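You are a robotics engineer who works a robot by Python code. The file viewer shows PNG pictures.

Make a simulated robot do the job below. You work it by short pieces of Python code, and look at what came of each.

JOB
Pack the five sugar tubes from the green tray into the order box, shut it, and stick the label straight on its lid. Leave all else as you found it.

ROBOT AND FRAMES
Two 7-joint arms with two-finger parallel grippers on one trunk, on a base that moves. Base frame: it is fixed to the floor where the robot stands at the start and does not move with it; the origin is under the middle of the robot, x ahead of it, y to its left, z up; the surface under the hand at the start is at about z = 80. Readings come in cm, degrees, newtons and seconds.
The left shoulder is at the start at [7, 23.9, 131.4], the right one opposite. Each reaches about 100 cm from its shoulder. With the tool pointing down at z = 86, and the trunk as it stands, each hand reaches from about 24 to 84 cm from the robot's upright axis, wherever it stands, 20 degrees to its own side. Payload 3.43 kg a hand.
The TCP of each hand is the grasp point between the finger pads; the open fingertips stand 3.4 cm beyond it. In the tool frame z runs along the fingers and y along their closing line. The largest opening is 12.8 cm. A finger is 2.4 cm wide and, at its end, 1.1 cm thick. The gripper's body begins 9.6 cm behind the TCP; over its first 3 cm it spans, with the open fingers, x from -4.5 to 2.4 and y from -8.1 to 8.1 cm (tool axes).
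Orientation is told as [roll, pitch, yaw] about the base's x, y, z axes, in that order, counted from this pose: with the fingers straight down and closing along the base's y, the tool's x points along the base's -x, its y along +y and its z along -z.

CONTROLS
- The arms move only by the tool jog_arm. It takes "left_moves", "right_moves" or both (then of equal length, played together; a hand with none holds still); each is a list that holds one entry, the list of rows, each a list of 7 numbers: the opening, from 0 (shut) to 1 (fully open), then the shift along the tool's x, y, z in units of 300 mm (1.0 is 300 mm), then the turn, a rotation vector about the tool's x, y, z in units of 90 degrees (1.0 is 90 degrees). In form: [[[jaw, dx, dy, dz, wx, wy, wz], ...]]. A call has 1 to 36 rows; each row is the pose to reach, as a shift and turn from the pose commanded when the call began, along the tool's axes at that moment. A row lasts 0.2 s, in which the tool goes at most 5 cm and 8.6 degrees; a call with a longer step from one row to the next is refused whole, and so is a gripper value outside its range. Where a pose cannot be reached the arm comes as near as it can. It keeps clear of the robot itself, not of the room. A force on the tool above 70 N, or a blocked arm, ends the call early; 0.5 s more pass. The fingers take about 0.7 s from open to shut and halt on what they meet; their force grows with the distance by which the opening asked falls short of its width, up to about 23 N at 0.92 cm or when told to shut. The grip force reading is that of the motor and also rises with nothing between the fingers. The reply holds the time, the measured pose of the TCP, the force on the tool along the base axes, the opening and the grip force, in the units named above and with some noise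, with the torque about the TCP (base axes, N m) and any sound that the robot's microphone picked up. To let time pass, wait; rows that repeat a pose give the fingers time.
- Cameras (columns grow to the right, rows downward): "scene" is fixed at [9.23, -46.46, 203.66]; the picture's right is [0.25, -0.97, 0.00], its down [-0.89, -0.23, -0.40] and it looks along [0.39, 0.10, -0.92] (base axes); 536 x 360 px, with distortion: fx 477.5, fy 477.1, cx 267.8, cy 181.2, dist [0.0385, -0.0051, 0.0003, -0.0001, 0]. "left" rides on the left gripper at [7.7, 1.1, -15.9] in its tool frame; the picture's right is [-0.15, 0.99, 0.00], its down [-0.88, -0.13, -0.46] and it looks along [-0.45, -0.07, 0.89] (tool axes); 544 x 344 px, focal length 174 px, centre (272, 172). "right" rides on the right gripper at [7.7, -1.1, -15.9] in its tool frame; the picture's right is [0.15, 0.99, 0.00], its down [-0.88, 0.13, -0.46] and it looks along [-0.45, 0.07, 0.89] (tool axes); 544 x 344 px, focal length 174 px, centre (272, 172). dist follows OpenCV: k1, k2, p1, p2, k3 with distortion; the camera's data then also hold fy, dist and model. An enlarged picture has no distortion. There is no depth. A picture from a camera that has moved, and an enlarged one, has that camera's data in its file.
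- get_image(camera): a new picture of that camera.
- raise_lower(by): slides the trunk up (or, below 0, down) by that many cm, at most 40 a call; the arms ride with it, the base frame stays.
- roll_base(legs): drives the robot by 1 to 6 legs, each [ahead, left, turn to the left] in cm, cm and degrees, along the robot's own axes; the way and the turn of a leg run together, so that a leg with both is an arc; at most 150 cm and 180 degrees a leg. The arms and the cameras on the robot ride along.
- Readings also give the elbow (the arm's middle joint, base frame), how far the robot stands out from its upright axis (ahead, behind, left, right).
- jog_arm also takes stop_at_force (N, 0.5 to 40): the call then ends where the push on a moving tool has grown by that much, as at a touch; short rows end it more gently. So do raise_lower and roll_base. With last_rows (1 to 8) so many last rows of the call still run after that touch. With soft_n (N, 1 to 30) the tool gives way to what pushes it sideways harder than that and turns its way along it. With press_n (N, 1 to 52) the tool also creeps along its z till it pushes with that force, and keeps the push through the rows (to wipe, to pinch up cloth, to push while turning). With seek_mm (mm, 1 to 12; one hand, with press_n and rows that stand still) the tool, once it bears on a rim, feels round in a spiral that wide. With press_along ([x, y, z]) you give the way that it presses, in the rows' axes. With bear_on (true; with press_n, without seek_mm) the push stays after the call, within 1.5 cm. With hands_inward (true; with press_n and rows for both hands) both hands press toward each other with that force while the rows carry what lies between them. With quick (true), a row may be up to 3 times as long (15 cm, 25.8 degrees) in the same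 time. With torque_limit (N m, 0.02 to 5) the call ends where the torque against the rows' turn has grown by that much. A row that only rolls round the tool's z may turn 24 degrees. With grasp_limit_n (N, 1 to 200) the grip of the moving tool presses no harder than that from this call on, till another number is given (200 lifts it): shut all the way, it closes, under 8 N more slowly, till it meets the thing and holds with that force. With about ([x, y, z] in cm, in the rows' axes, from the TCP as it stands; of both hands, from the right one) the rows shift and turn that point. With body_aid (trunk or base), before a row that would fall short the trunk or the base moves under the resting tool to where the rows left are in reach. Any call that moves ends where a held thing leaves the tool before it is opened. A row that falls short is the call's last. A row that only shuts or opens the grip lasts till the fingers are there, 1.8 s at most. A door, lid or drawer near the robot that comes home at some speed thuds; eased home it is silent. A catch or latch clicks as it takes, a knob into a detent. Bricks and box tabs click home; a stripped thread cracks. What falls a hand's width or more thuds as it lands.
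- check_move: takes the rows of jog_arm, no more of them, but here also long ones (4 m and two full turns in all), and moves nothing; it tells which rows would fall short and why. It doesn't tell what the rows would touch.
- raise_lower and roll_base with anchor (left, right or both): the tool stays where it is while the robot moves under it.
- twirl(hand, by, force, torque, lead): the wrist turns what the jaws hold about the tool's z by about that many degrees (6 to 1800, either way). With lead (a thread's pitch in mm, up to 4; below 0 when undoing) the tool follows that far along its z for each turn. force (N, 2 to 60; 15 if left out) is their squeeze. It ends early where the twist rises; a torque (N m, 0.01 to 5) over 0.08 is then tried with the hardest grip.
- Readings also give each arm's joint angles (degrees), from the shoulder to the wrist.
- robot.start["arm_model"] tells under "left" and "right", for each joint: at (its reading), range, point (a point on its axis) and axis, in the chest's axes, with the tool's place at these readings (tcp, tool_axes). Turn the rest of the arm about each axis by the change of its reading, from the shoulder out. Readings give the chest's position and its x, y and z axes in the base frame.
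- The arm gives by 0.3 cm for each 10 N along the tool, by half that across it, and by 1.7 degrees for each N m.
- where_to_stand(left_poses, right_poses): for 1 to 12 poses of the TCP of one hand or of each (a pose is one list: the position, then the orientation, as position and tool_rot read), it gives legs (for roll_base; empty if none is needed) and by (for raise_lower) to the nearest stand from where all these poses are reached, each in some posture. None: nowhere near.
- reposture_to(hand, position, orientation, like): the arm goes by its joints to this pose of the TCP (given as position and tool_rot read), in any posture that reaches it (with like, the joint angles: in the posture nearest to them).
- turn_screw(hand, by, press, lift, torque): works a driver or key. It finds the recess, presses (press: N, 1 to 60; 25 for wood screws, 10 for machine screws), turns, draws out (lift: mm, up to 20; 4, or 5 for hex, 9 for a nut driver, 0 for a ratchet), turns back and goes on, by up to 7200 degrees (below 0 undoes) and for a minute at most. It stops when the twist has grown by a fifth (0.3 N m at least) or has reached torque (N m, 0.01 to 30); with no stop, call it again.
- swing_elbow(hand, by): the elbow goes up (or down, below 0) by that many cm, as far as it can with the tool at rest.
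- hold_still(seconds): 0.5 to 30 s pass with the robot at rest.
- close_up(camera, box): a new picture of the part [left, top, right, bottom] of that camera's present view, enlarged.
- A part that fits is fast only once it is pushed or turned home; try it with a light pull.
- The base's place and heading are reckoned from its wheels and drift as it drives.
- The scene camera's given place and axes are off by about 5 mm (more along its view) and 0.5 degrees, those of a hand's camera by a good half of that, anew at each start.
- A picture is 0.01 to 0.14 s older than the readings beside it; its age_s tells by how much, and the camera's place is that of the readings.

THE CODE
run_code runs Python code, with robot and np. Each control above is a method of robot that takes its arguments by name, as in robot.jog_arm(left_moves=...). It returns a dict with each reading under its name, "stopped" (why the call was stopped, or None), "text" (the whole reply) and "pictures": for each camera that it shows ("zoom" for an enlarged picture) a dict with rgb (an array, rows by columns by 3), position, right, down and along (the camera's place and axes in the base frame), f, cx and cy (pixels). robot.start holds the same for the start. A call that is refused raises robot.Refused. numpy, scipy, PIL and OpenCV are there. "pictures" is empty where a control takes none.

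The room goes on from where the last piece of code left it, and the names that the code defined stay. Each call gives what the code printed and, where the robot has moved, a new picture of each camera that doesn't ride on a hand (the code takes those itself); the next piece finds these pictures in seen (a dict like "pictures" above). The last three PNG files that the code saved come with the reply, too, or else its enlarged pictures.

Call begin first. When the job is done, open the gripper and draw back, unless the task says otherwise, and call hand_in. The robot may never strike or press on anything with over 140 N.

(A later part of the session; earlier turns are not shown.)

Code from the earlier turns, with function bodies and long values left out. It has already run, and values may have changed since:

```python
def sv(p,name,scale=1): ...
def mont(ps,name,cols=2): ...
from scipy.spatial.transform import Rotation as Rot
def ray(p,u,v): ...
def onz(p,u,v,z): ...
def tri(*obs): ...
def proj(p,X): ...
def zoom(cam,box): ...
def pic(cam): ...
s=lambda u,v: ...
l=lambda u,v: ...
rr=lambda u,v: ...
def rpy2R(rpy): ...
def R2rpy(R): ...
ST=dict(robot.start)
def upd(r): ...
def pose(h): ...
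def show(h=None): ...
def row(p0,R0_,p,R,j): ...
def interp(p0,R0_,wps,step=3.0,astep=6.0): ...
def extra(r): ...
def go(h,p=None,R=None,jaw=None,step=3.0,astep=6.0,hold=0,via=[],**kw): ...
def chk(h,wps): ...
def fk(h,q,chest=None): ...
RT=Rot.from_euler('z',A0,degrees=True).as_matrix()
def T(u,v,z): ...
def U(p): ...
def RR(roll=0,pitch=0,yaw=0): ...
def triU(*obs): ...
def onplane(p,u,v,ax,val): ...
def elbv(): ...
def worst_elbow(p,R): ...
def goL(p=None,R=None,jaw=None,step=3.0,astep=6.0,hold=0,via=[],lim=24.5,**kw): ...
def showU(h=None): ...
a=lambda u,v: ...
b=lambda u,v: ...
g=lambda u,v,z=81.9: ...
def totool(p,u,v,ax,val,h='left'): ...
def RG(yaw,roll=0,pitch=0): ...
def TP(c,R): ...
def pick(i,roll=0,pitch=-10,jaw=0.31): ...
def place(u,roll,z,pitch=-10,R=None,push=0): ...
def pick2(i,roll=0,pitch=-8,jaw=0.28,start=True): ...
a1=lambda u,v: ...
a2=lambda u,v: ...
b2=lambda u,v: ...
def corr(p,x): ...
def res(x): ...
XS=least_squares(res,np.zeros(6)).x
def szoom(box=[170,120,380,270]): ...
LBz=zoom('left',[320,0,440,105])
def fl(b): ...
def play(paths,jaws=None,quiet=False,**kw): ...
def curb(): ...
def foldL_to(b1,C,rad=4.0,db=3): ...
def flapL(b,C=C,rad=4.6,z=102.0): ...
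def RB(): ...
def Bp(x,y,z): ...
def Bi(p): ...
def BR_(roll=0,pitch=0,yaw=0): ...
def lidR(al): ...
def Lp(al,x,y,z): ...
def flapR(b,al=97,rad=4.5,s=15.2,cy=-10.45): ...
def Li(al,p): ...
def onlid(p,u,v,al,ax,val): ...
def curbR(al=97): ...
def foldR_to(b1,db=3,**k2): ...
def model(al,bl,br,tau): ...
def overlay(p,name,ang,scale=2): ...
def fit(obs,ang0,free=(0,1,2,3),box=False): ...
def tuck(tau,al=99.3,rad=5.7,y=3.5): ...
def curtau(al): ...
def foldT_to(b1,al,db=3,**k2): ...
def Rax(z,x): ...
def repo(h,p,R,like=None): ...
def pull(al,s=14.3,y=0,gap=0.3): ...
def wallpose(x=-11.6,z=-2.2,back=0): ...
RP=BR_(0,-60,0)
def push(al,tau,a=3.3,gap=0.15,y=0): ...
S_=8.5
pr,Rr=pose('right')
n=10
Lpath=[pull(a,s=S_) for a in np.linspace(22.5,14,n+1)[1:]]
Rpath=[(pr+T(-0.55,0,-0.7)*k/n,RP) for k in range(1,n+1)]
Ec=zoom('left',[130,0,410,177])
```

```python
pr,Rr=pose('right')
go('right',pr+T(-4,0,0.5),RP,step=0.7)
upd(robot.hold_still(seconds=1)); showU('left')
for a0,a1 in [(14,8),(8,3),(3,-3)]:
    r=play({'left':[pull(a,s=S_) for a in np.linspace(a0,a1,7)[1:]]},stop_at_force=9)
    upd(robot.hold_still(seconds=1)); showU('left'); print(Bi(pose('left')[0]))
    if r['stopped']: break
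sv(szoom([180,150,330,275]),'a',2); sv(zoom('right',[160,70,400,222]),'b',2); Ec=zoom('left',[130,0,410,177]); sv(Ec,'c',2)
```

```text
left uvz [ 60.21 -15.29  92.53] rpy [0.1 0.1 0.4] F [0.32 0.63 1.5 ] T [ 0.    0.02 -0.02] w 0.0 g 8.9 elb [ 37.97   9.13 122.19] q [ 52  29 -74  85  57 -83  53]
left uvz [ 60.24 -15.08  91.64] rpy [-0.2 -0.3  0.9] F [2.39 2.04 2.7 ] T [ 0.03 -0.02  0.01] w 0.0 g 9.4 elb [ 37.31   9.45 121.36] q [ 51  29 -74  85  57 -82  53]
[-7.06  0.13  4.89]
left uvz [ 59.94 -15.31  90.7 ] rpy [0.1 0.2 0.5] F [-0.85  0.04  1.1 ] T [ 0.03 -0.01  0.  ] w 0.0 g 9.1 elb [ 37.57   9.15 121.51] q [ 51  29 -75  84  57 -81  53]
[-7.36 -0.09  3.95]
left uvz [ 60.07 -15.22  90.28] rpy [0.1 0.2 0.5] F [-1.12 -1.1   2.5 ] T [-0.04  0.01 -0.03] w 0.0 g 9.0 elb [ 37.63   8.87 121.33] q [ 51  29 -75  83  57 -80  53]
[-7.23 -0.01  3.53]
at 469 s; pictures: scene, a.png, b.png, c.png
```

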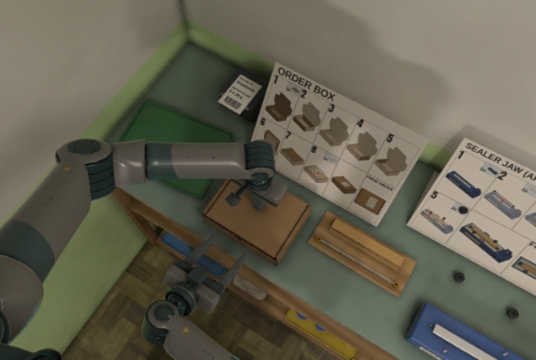

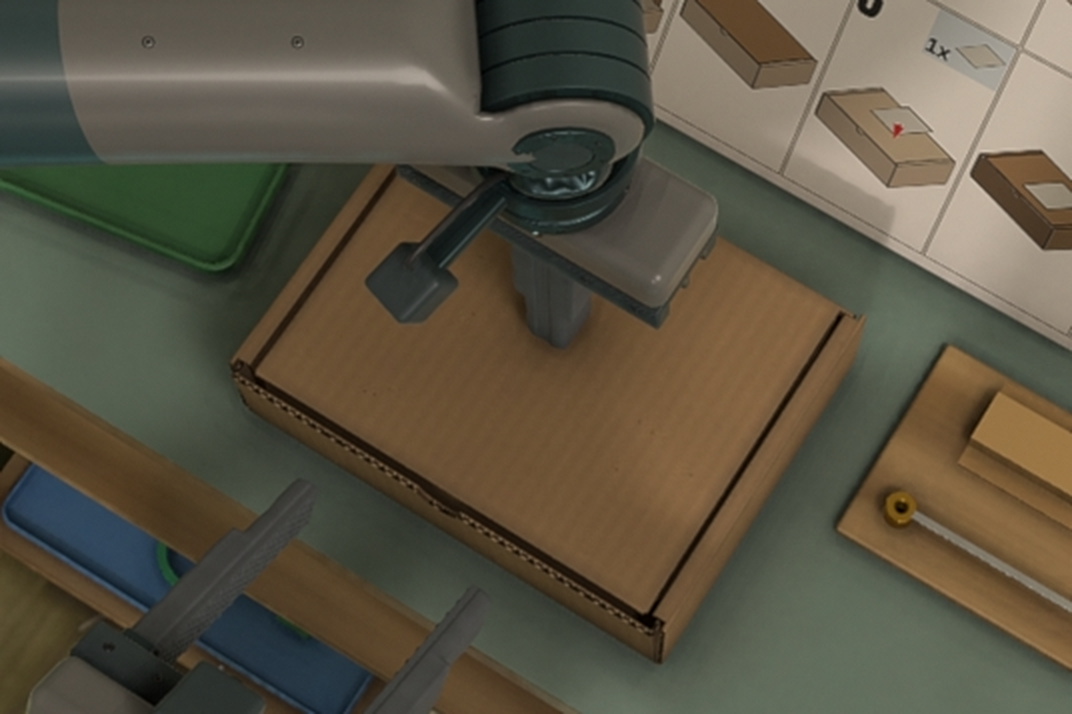

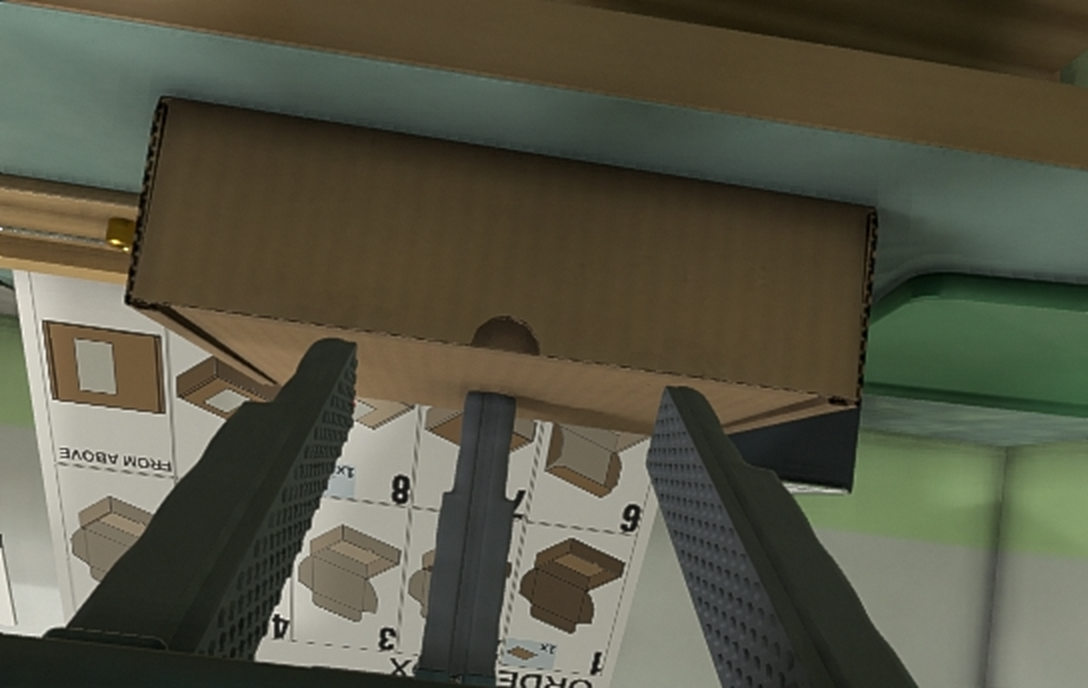

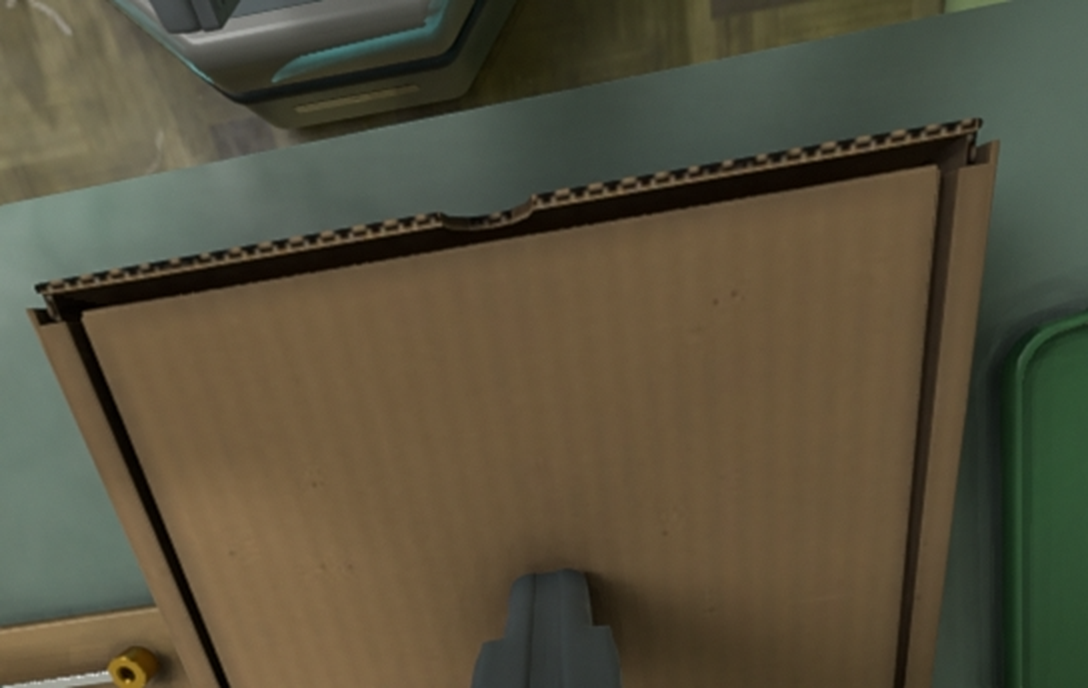

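```python
p,R=pose('left')
r=go('left',p+[0,0,-0.5],R,step=0.08,stop_at_force=4)
upd(robot.hold_still(seconds=1)); showU('left'); print(Bi(pose('left')[0]))
sv(zoom('left',[130,0,410,177]),'a',1)
p,R=pose('left')
go('left',p+[0,0,2],R,step=0.2)
goL(p+[0,0,8],R,step=1.5,hold=2)
upd(robot.hold_still(seconds=2))
sv(szoom([180,150,330,275]),'b',2); sv(zoom('right',[160,70,400,222]),'c',2)
```

```text
> stopped in row 7 (left hand): the force on the tool changed by as much as was asked; the commanded pose now lies on the row's line, as far along as the tool got
left uvz [ 60.1  -15.18  90.08] rpy [0.1 0.  0.4] F [2.03 0.55 1.2 ] T [-0.01  0.01 -0.02] w 0.0 g 9.0 elb [ 37.32   9.14 121.14] q [ 51  29 -75  83  57 -80  53]
[-7.2   0.03  3.33]
at 478 s; pictures: scene, a.png, b.png, c.png
```

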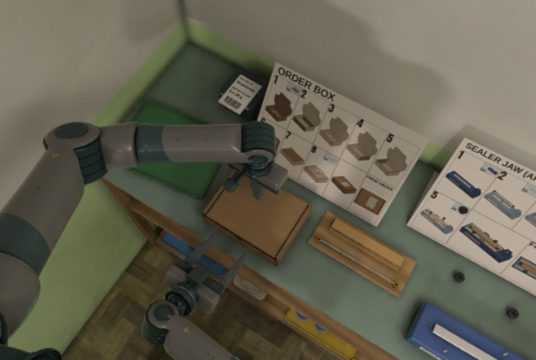

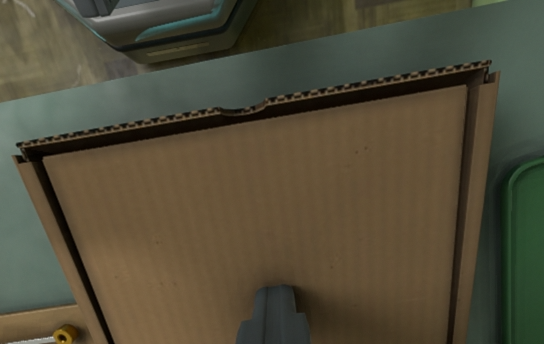

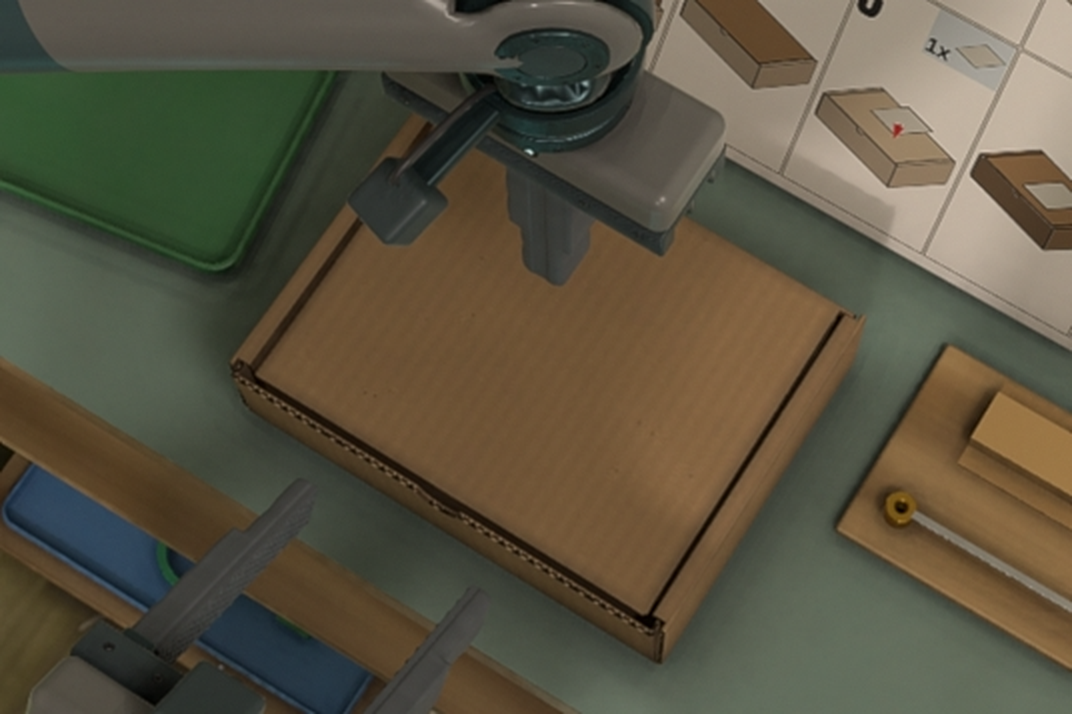

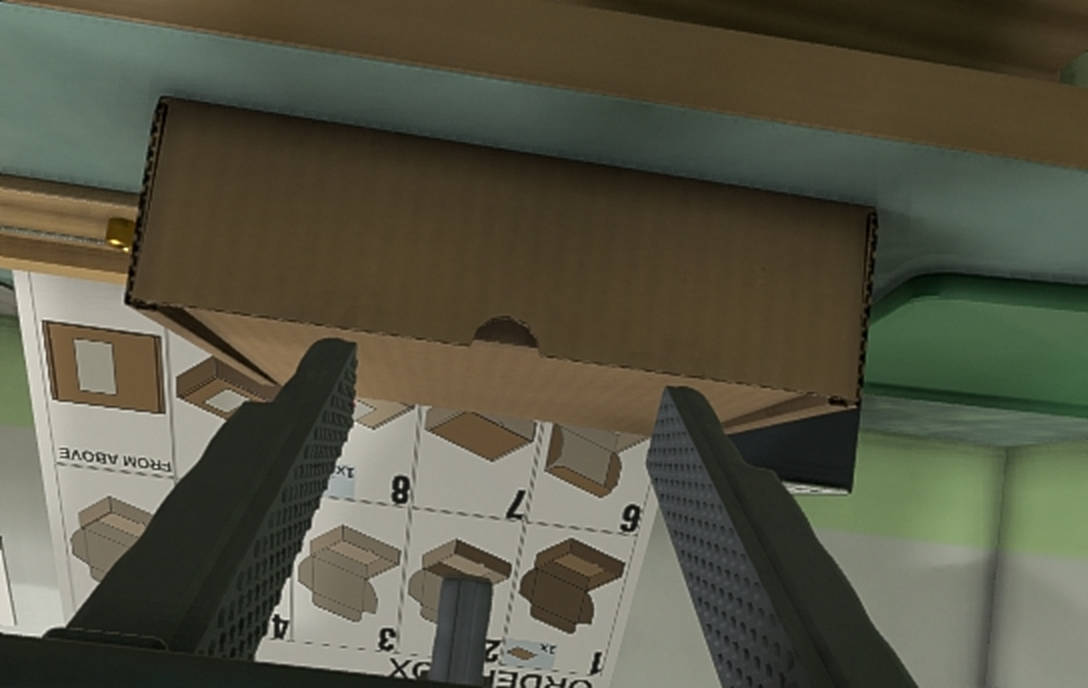

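```python
go('right',T(42,-42,104),RR(0,-55,0),via=[(T(38,-18,98),RP)])
goL(T(60,-15.2,100),RR(0,0,0),jaw=1.0,hold=3)
F1=zoom('left',[140,20,410,191]); sv(F1,'a',2)
mont([szoom([185,195,245,235]),szoom([250,235,310,275]),szoom([280,190,340,230]),szoom([215,150,275,190])],'b')
```

```text
at 483 s; pictures: scene, a.png, b.png
```

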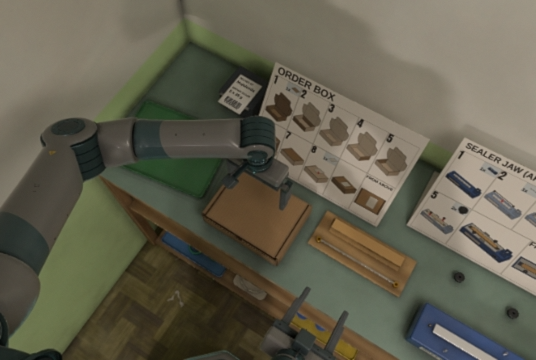

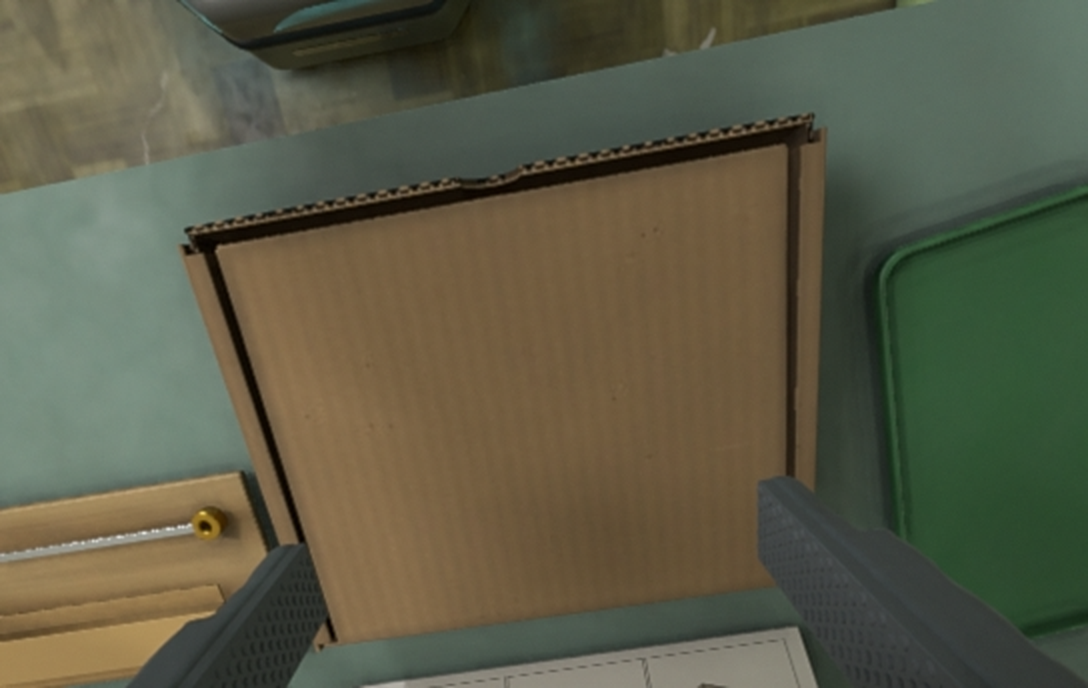

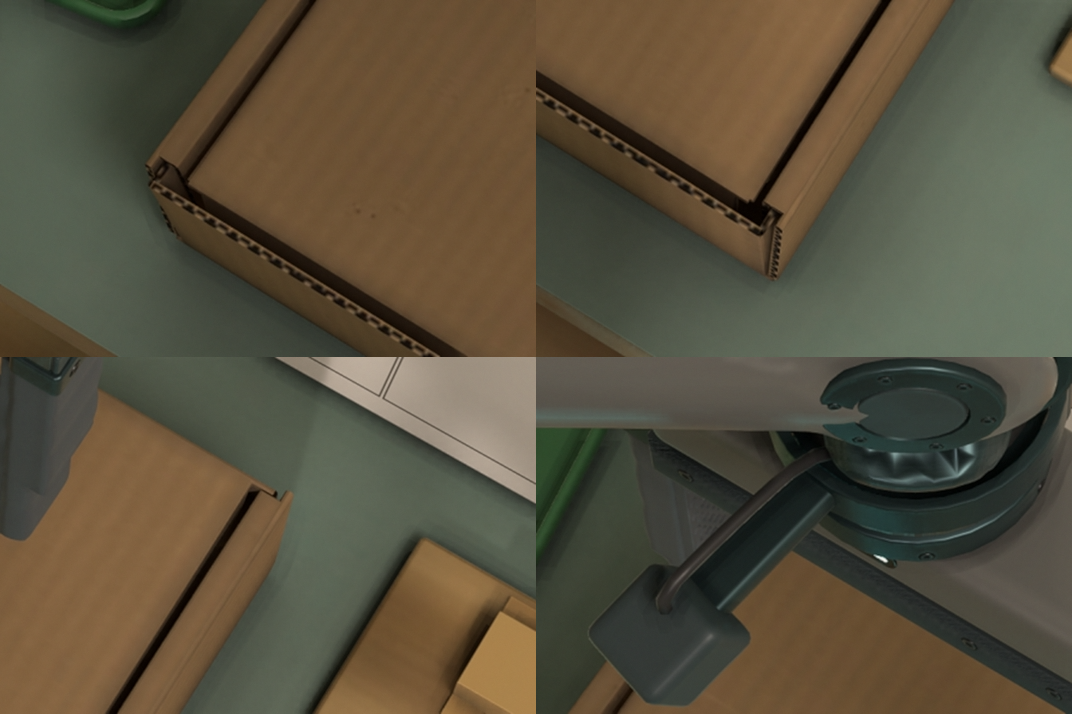

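```python
goL(T(74,0,104),RR(0,0,-90),via=[(T(66,-10,104),RR(0,0,-45))],hold=3); showU('left')
def zoom_at(cam,X,rad):
    p=pic(cam); c=proj(p,X); d=(X-p['position'])@p['along']; w=max(rad*p['f']/d,29)
    W,H=p['rgb'].shape[1],p['rgb'].shape[0]
    hw=w*W/H; l=int(np.clip(c[0]-hw,0,max(0,W-2*hw))); t=int(np.clip(c[1]-w,0,max(0,H-2*w)))
    z=zoom(cam,[l,t,min(W,int(l+2*hw)),min(H,int(t+2*w))])
    return corr(z,XS) if cam=='scene' else z
XL=T(85.5,8,88.3)
G1=zoom_at('left',XL,8); sv(G1,'a',2)
goL(T(80,8,104),RR(0,-15,0),via=[(T(76,6,106),RR(0,-5,-45))],hold=3); showU('left')
G2=zoom_at('left',XL,8); sv(G2,'b',2)
sv(LBz,'c',2)
```

```text
left uvz [ 73.94   0.18 103.98] rpy [ -0.1   0.  -90.1] F [ 0.53 -0.67 -0.5 ] T [0.03 0.05 0.  ] w 12.81 g 0.0 elb [ 42.38  11.82 133.32] q [ 70  33 -78  60  75 -82 -64]
left uvz [ 80.13   7.99 104.  ] rpy [  0.  -14.9   0. ] F [ 0.22 -0.67 -0.1 ] T [0.04 0.01 0.01] w 12.81 g 0.0 elb [ 40.74  13.71 131.68] q [ 66  36 -68  54  66 -70  16]
at 491 s; pictures: scene, a.png, b.png, c.png
```

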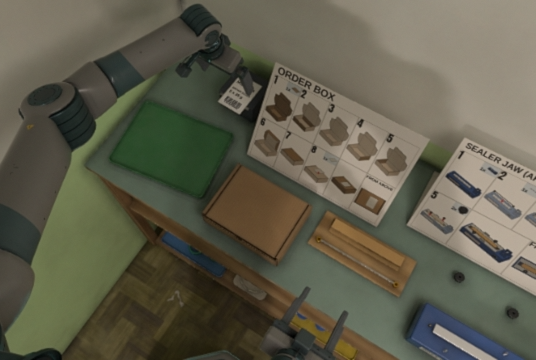

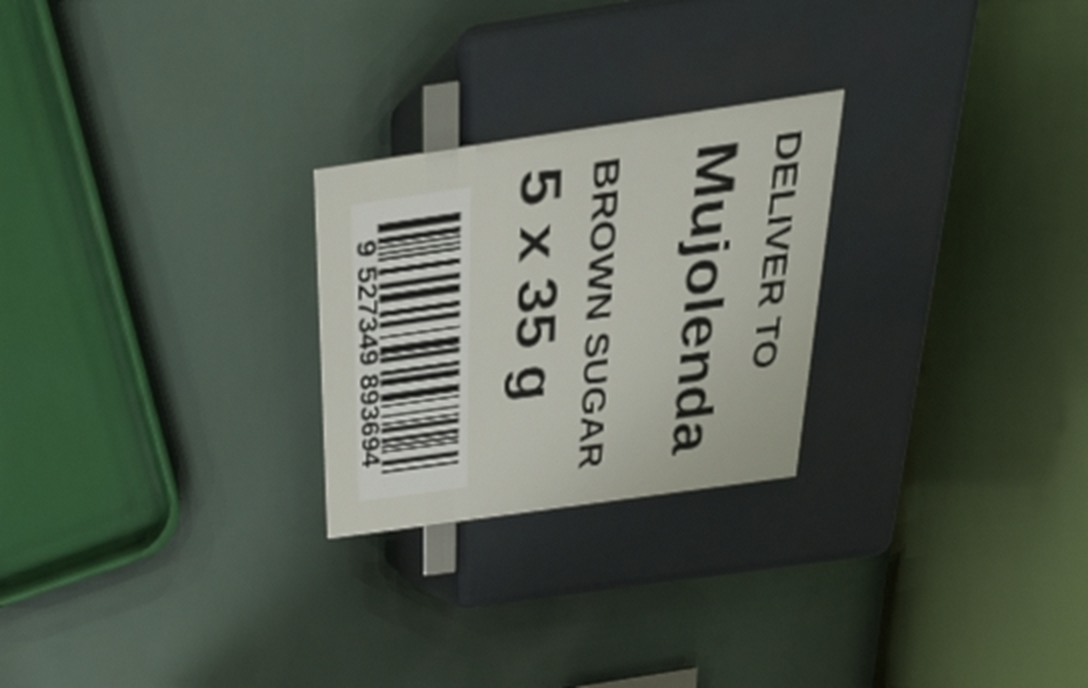

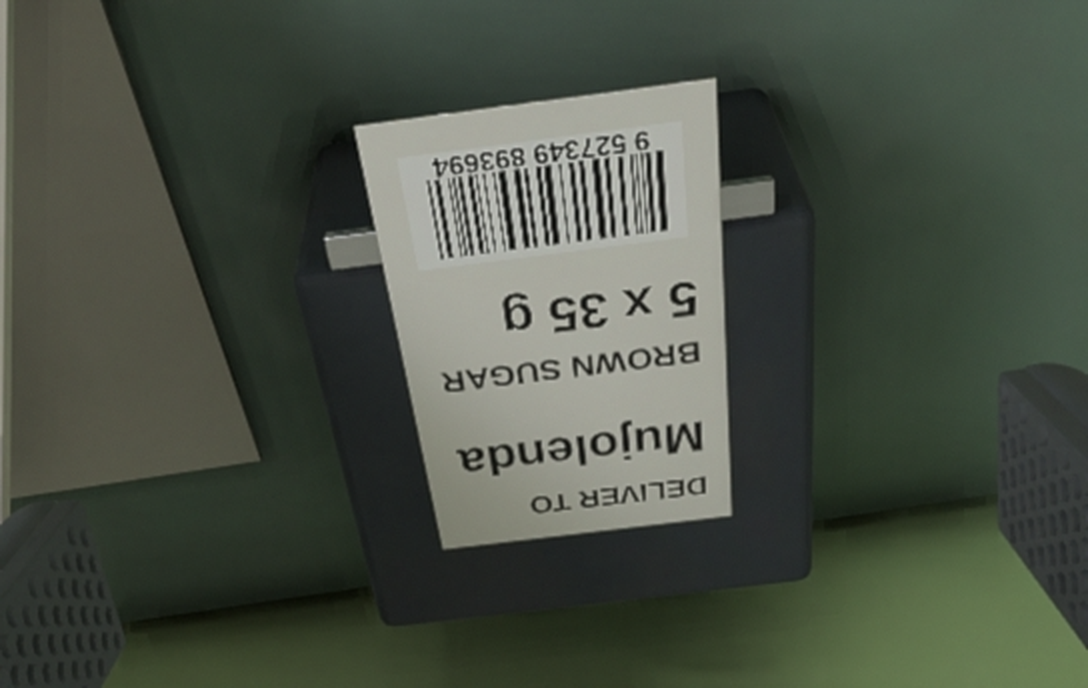

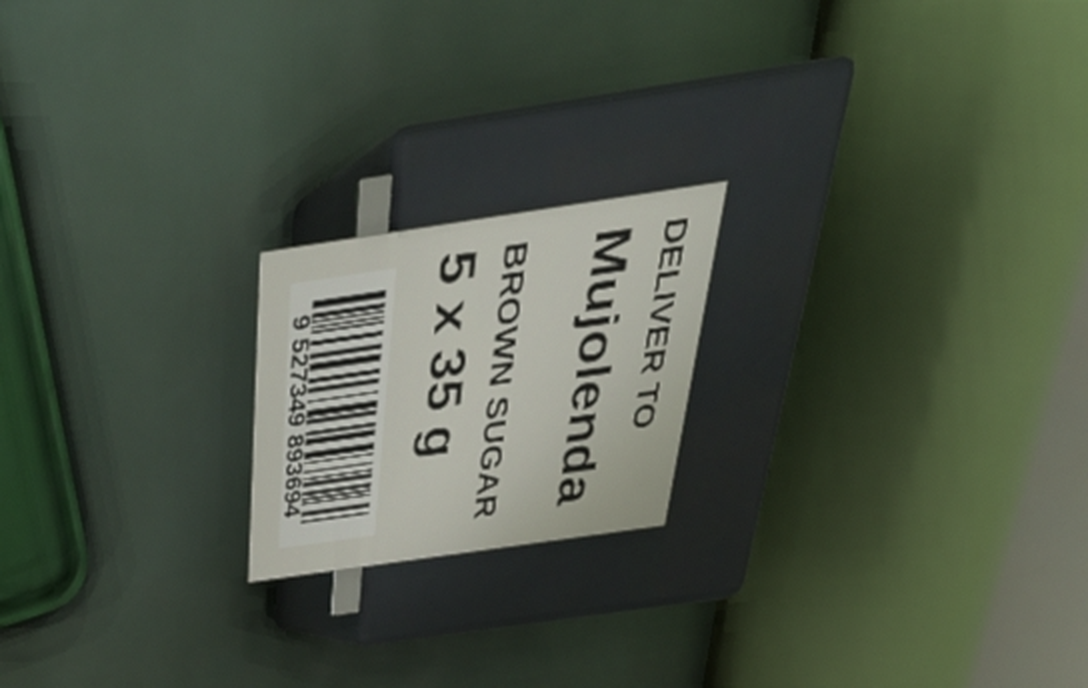

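```python
g1=lambda u,v:(G1,u/2,v/2); g2=lambda u,v:(G2,u/2,v/2); g3=lambda u,v:(LBz,u/2,v/2)
LC={}
for n,o in dict(NL=[g1(313,170),g2(717,78),g3(260,253),a2(854,175)],NR=[g1(327,539),g2(354,126),g3(248,582)],FL=[g1(845,89),g2(732,516),g3(728,181),a2(795,321)],FR=[g1(796,476),g2(443,549),g3(665,525),a2(683,335)],lipL=[g1(423,86),g2(774,181),g3(359,180)],lipR=[g1(424,576),g2(324,237),g3(331,615)]).items():
    X,e=triU(*o); LC[n]=X; print(n,X,e)
d=(LC['FL']+LC['FR']-LC['NL']-LC['NR'])/2; print(np.linalg.norm(d),np.degrees(np.arctan2(d[1],d[0])),np.degrees(np.arctan2(d[2],d[0])),np.linalg.norm(LC['NL']-LC['NR']))
print('tray far corners',*triU(g1(170,530),g3(80,590)))
```

```text
NL [80.29 12.34 87.57] [0.07, 0.13, 0.1, 0.1]
NR [80.29  4.58 87.  ] [0.02, 0.09, 0.11]
FL [91.48 12.07 88.05] [0.16, 0.2, 0.13, 0.24]
FR [91.63  4.42 87.58] [0.09, 0.18, 0.11, 0.1]
lipL [83.   13.55 86.86] [0.03, 0.07, 0.08]
lipR [82.78  3.29 86.79] [0.02, 0.11, 0.13]
11.283291454981828 -1.0950361228351722 2.7127072103624013 7.787309836310579
tray far corners [76.5   4.87 81.76] [0.08, 0.08]
at 491 s; pictures: none, as the robot has not moved
```

```python
goL(T(72,3,104),RR(0,-15,-45),jaw=0.25)
r=upd(robot.raise_lower(by=-9,anchor='both')); extra(r); showU(); print(U(ST['chest position']))
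def RL(tilt,yaw=0):  # tool along +u, tipped down by tilt, camera on the left
    t=np.radians(tilt); return RT@Rot.from_euler('z',yaw,degrees=True).as_matrix()@Rax([np.cos(t),0,-np.sin(t)],[0,1,0])
def tipP(X,R): return T(*X)-R[:,2]*3.4,R
wp=[(T(72,3,102),RL(50)),tipP((76,8.4,95),RL(20)),tipP((77,8.4,88),RL(8)),tipP((82.2,8.4,87.4),RL(6))]
chk('left',wp); print([round(worst_elbow(*x),1) for x in wp])
goL(*wp[0]); goL(*wp[1],hold=1); showU('left')
sv(pic('left'),'a',2)
```

```text
> right hand out of reach, approached as far as the arm can: row 1
  > stops so far: 1
left uvz [ 71.87   3.14 104.03] rpy [  0.  -15.3 -44.7] F [ 0.13  0.57 -0.5 ] T [-0.01 -0.    0.02] w 5.74 g 0.0 elb [ 35.94  20.23 128.95] q [ 66  47 -70  77  78 -74 -18]
right uvz [ 41.97 -42.   104.05] rpy [ -0.4 -55.    0.2] F [ 0.41 -0.6   0.7 ] T [-0.   -0.02 -0.01] w 7.9 g 0.1 elb [ 19.99 -72.35 103.19] q [  18   26  -73  143  -30 -106   64]
[  0.29 -32.83 140.9 ]
every row is in reach
[np.float64(24.7), np.float64(25.1), np.float64(19.3), np.float64(14.6)]
left uvz [72.92  8.38 96.07] rpy [ 70.2  -0.1 -90.2] F [0.29 0.73 0.2 ] T [-0.04  0.03  0.  ] w 3.17 g 0.0 elb [ 22.61  22.86 116.68] q [ 30  51 -58  89 -27 -30   4]
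at 500 s; pictures: scene, a.png
```

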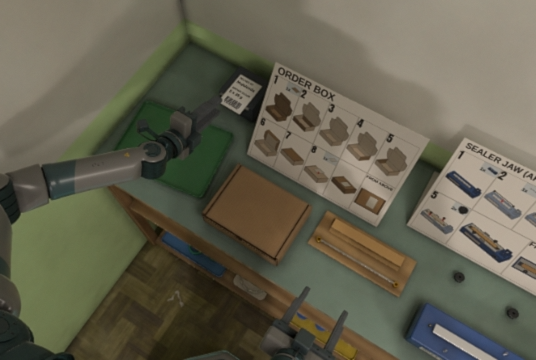

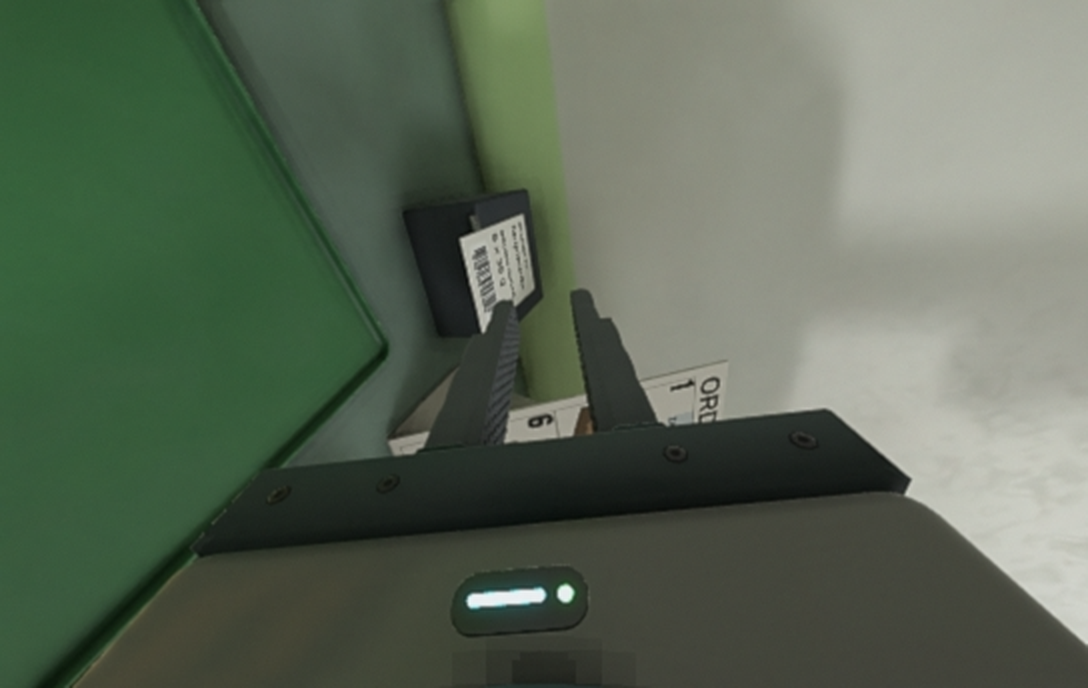

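```python
G4=zoom_at('left',XL,8)
goL(*tipP((77.5,8.4,90),RL(10)),jaw=0.16,step=2)
r=goL(*tipP((78,8.4,87.6),RL(7)),step=0.5,stop_at_force=4); 
go('left',hold=2); showU('left')
G5=zoom_at('left',T(82,8.4,87.4),5.5); sv(G5,'b',2); sv(G4,'a',2); sv(szoom([110,60,290,200]),'c',2)
```

```text
left uvz [74.62  8.37 87.96] rpy [ 83.   -0.  -90.2] F [ 0.32  0.31 -0.4 ] T [ 0.02 -0.03 -0.01] w 2.05 g 0.0 elb [ 22.26  14.46 108.55] q [ 23  36 -46  63 -92 -26  54]
at 503 s; pictures: scene, b.png, a.png, c.png
```

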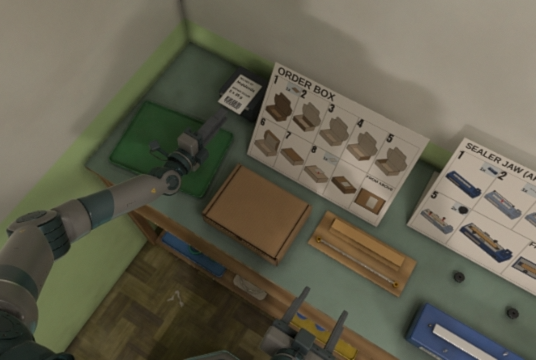

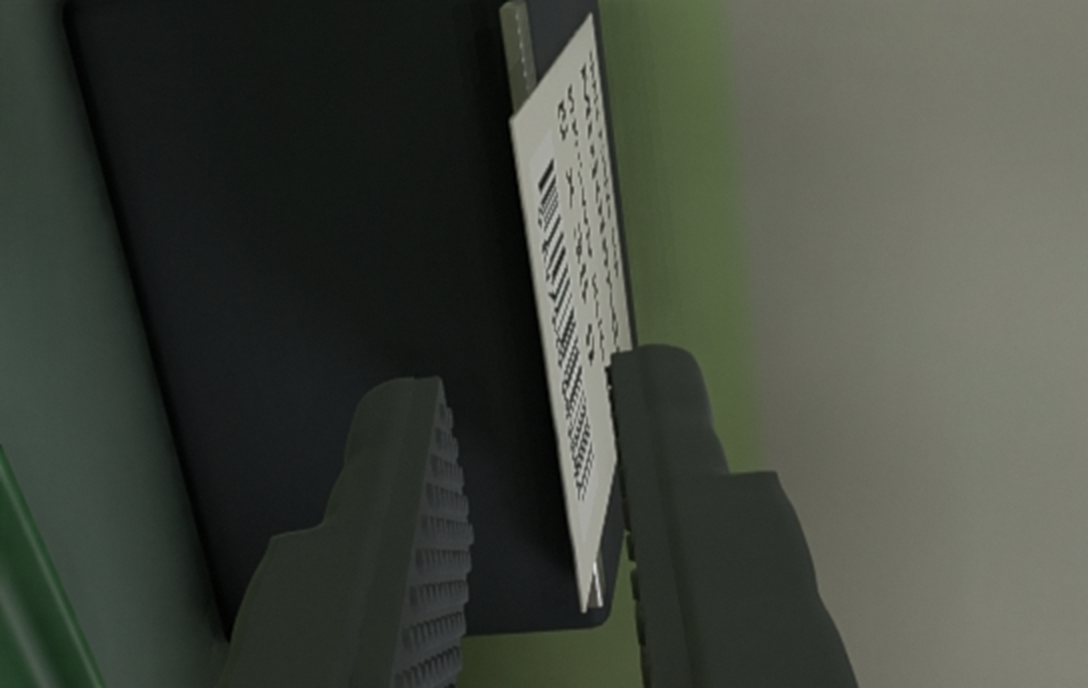

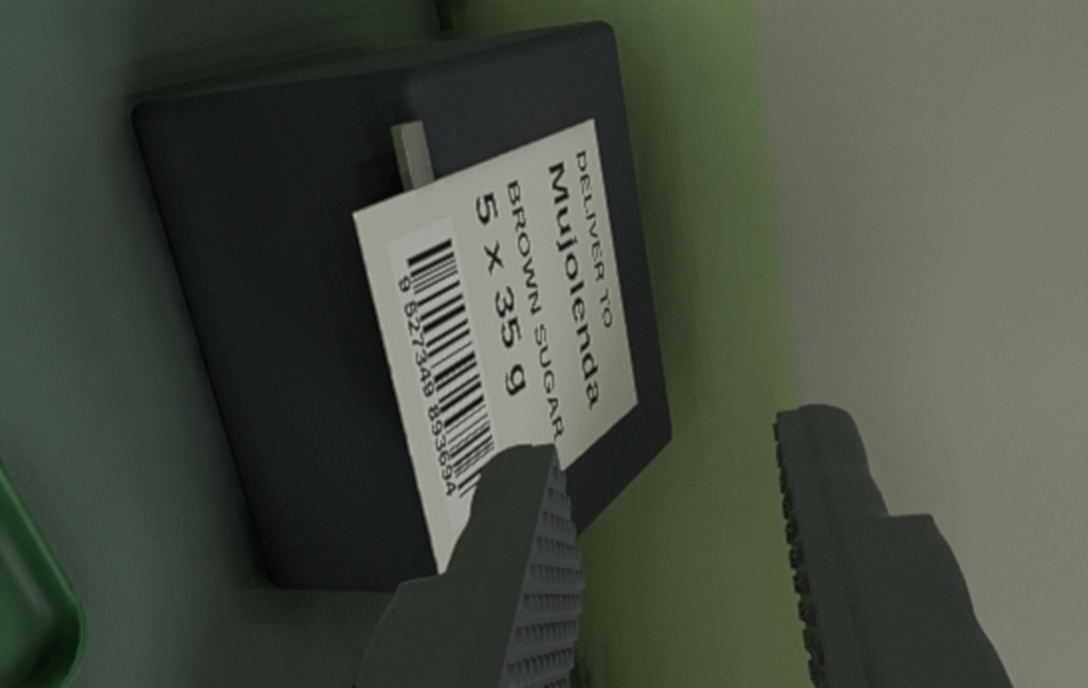

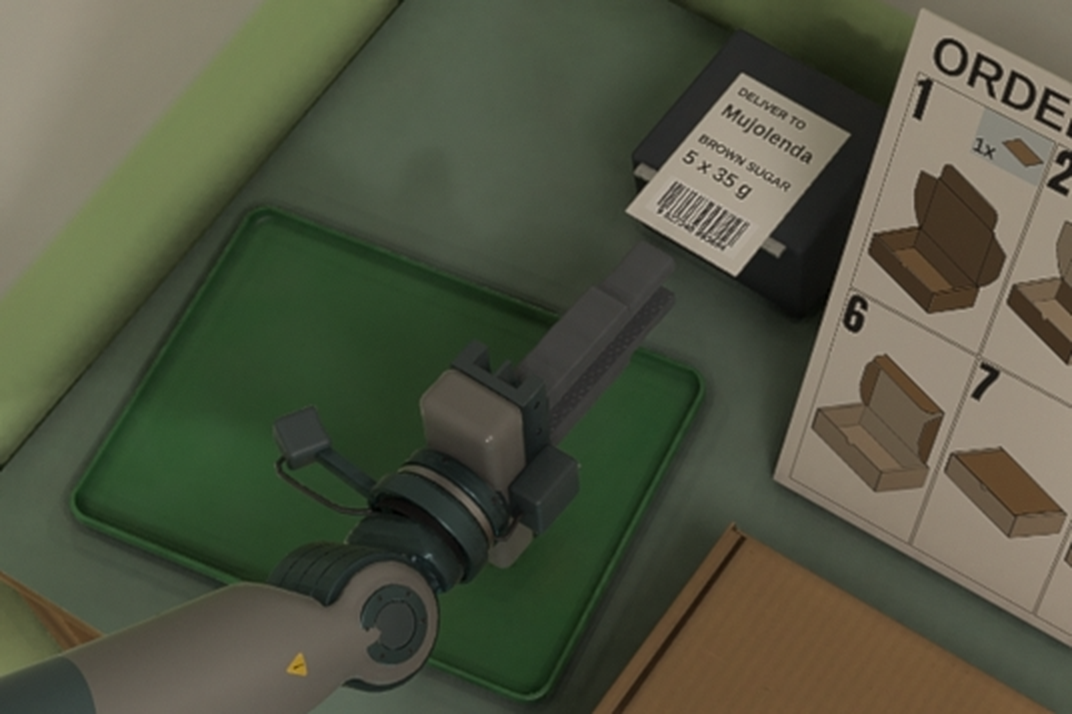

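```python
g4=lambda u,v:(G4,u/2,v/2); g5=lambda u,v:(G5,u/2,v/2)
for n,o in dict(NL=[g1(313,170),g2(717,78),g4(353,213),g5(511,120)],NR=[g1(327,539),g2(354,126),g3(248,582),g5(583,612)],FL=[g1(845,89),g2(732,516),g4(594,119),g5(592,13)],FR=[g1(796,476),g2(443,549),g3(665,525),g4(639,403)],lipL=[g1(423,86),g2(774,181),g4(398,126),g5(508,4)]).items():
    X,e=triU(*o); LC[n]=X; print(n,X,e)
d=(LC['FL']+LC['FR']-LC['NL']-LC['NR'])/2; print(np.linalg.norm(d),np.degrees(np.arctan2(d[1],d[0])),np.degrees(np.arctan2(d[2],d[0])),np.linalg.norm(LC['NL']-LC['NR']))
print('finger inner corners',totool(G5,441/2,378/2,0,1.2),totool(G5,612/2,354/2,0,1.2),totool(G5,441/2,378/2,2,3.4),totool(G5,612/2,354/2,2,3.4))
print('step',totool(G5,727/2,473/2,0,1.2),totool(G5,777/2,472/2,0,1.2))
```

```text
NL [80.26 12.31 87.55] [0.08, 0.09, 0.02, 0.03]
NR [80.13  4.64 87.56] [0.05, 0.14, 0.09, 0.02]
FL [91.76 12.06 87.62] [0.09, 0.14, 0.03, 0.05]
FR [91.66  4.39 87.58] [0.06, 0.19, 0.09, 0.04]
lipL [82.79 13.48 87.36] [0.07, 0.09, 0.01, 0.04]
11.514070020847765 -1.2228523818997497 0.21495942778490346 7.671110126013921
finger inner corners [ 1.2  -1.01  3.41] [1.2  1.27 3.41] [ 1.2  -1.01  3.4 ] [1.2  1.27 3.4 ]
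step [ 1.2   2.31 -0.94] [ 1.2   2.82 -1.08]
at 503 s; pictures: none, as the robot has not moved
```

```python
RLb=RL(4,-1.1)
r=goL(*tipP((79,8.5,87.45),RLb),step=0.4,astep=1,stop_at_force=3); showU('left')
r=goL(*tipP((82.15,8.44,87.45),RLb),step=0.4,stop_at_force=3); go('left',jaw=0.06,hold=3); showU('left')
G6=zoom_at('left',T(82,8.4,87.4),5.5); sv(G6,'a',2); sv(szoom([200,65,280,135]),'b',2)
```

```text
left uvz [75.53  8.54 87.79] rpy [ 86.1   0.3 -90.8] F [0.45 0.57 0.7 ] T [0.01 0.01 0.01] w 2.05 g 0.2 elb [ 24.32  13.16 108.68] q [  26   35  -52   56 -101  -30   66]
left uvz [78.79  8.66 87.59] rpy [ 85.7  -0.2 -91.5] F [-0.13 -0.88 -0.6 ] T [ 0.03 -0.    0.04] w 0.66 g 0.1 elb [ 27.93  11.87 109.76] q [  32   32  -57   47 -106  -31   75]
at 508 s; pictures: scene, a.png, b.png
```

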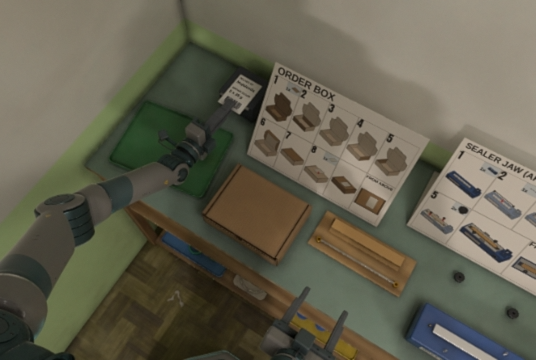

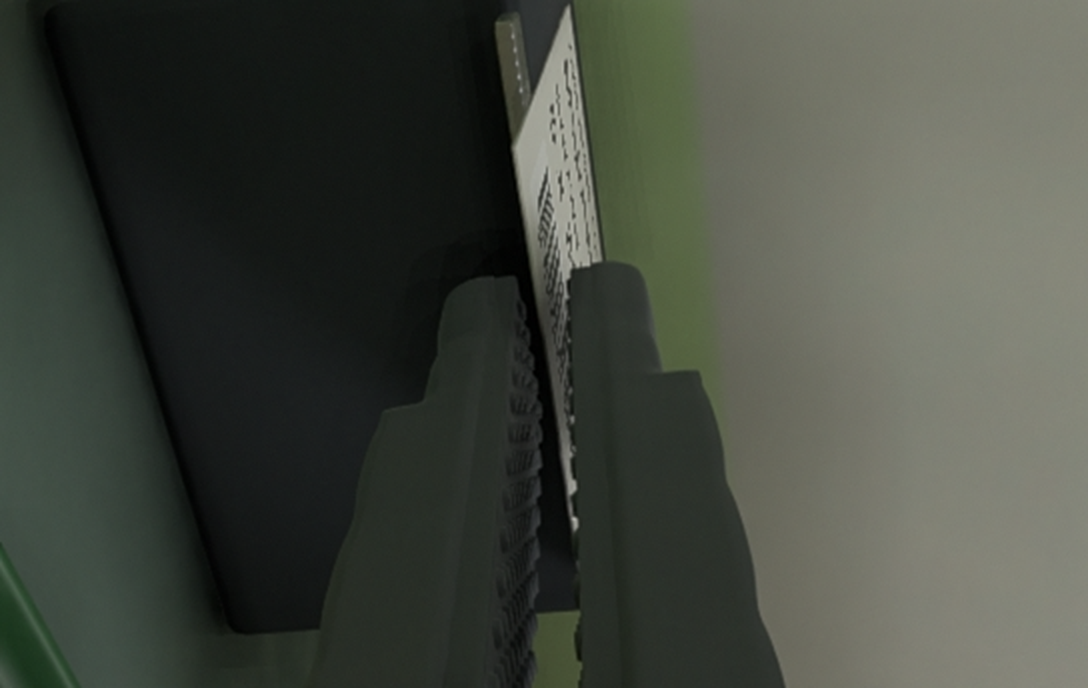

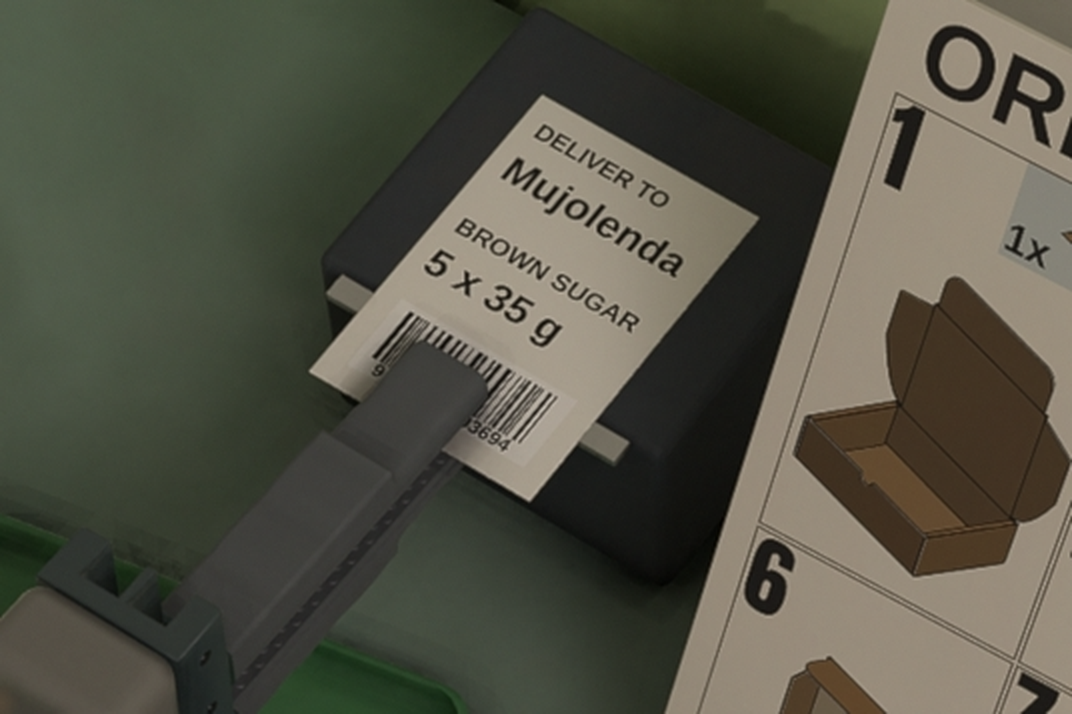

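```python
go('left',*tipP((82.15,8.5,87.5),RLb),hold=1)
go('left',jaw=0.0,hold=2,grasp_limit_n=20); upd(robot.hold_still(seconds=1)); showU('left')
sv(zoom_at('left',T(82,8.4,87.4),5.5),'a',1)
p,R=pose('left')
r=go('left',p+T(0,0,1.5),RLb,step=0.15,stop_at_force=6); upd(robot.hold_still(seconds=1)); showU('left')
sv(zoom_at('left',T(82,8.4,88.4),6.5),'b',2); sv(szoom([200,60,280,135]),'c',2)
```

```text
left uvz [78.91  8.43 87.95] rpy [ 86.7   0.2 -90.9] F [ 0.03 -0.73  2.6 ] T [-0.02 -0.35  0.01] w 0.0 g 22.3 elb [ 27.82  11.39 109.46] q [  31   32  -56   48 -105  -32   73]
  > stopped in row 3 (left hand): the force on the tool changed by as much as was asked; the commanded pose now lies on the row's line, as far along as the tool got
left uvz [78.82  8.34 88.12] rpy [ 86.7   0.2 -90.9] F [-0.51 -0.69  2.1 ] T [-0.01 -0.25 -0.03] w 0.0 g 22.4 elb [ 28.07  11.4  109.39] q [  31   32  -56   48 -105  -31   73]
at 513 s; pictures: scene, a.png, b.png, c.png
```

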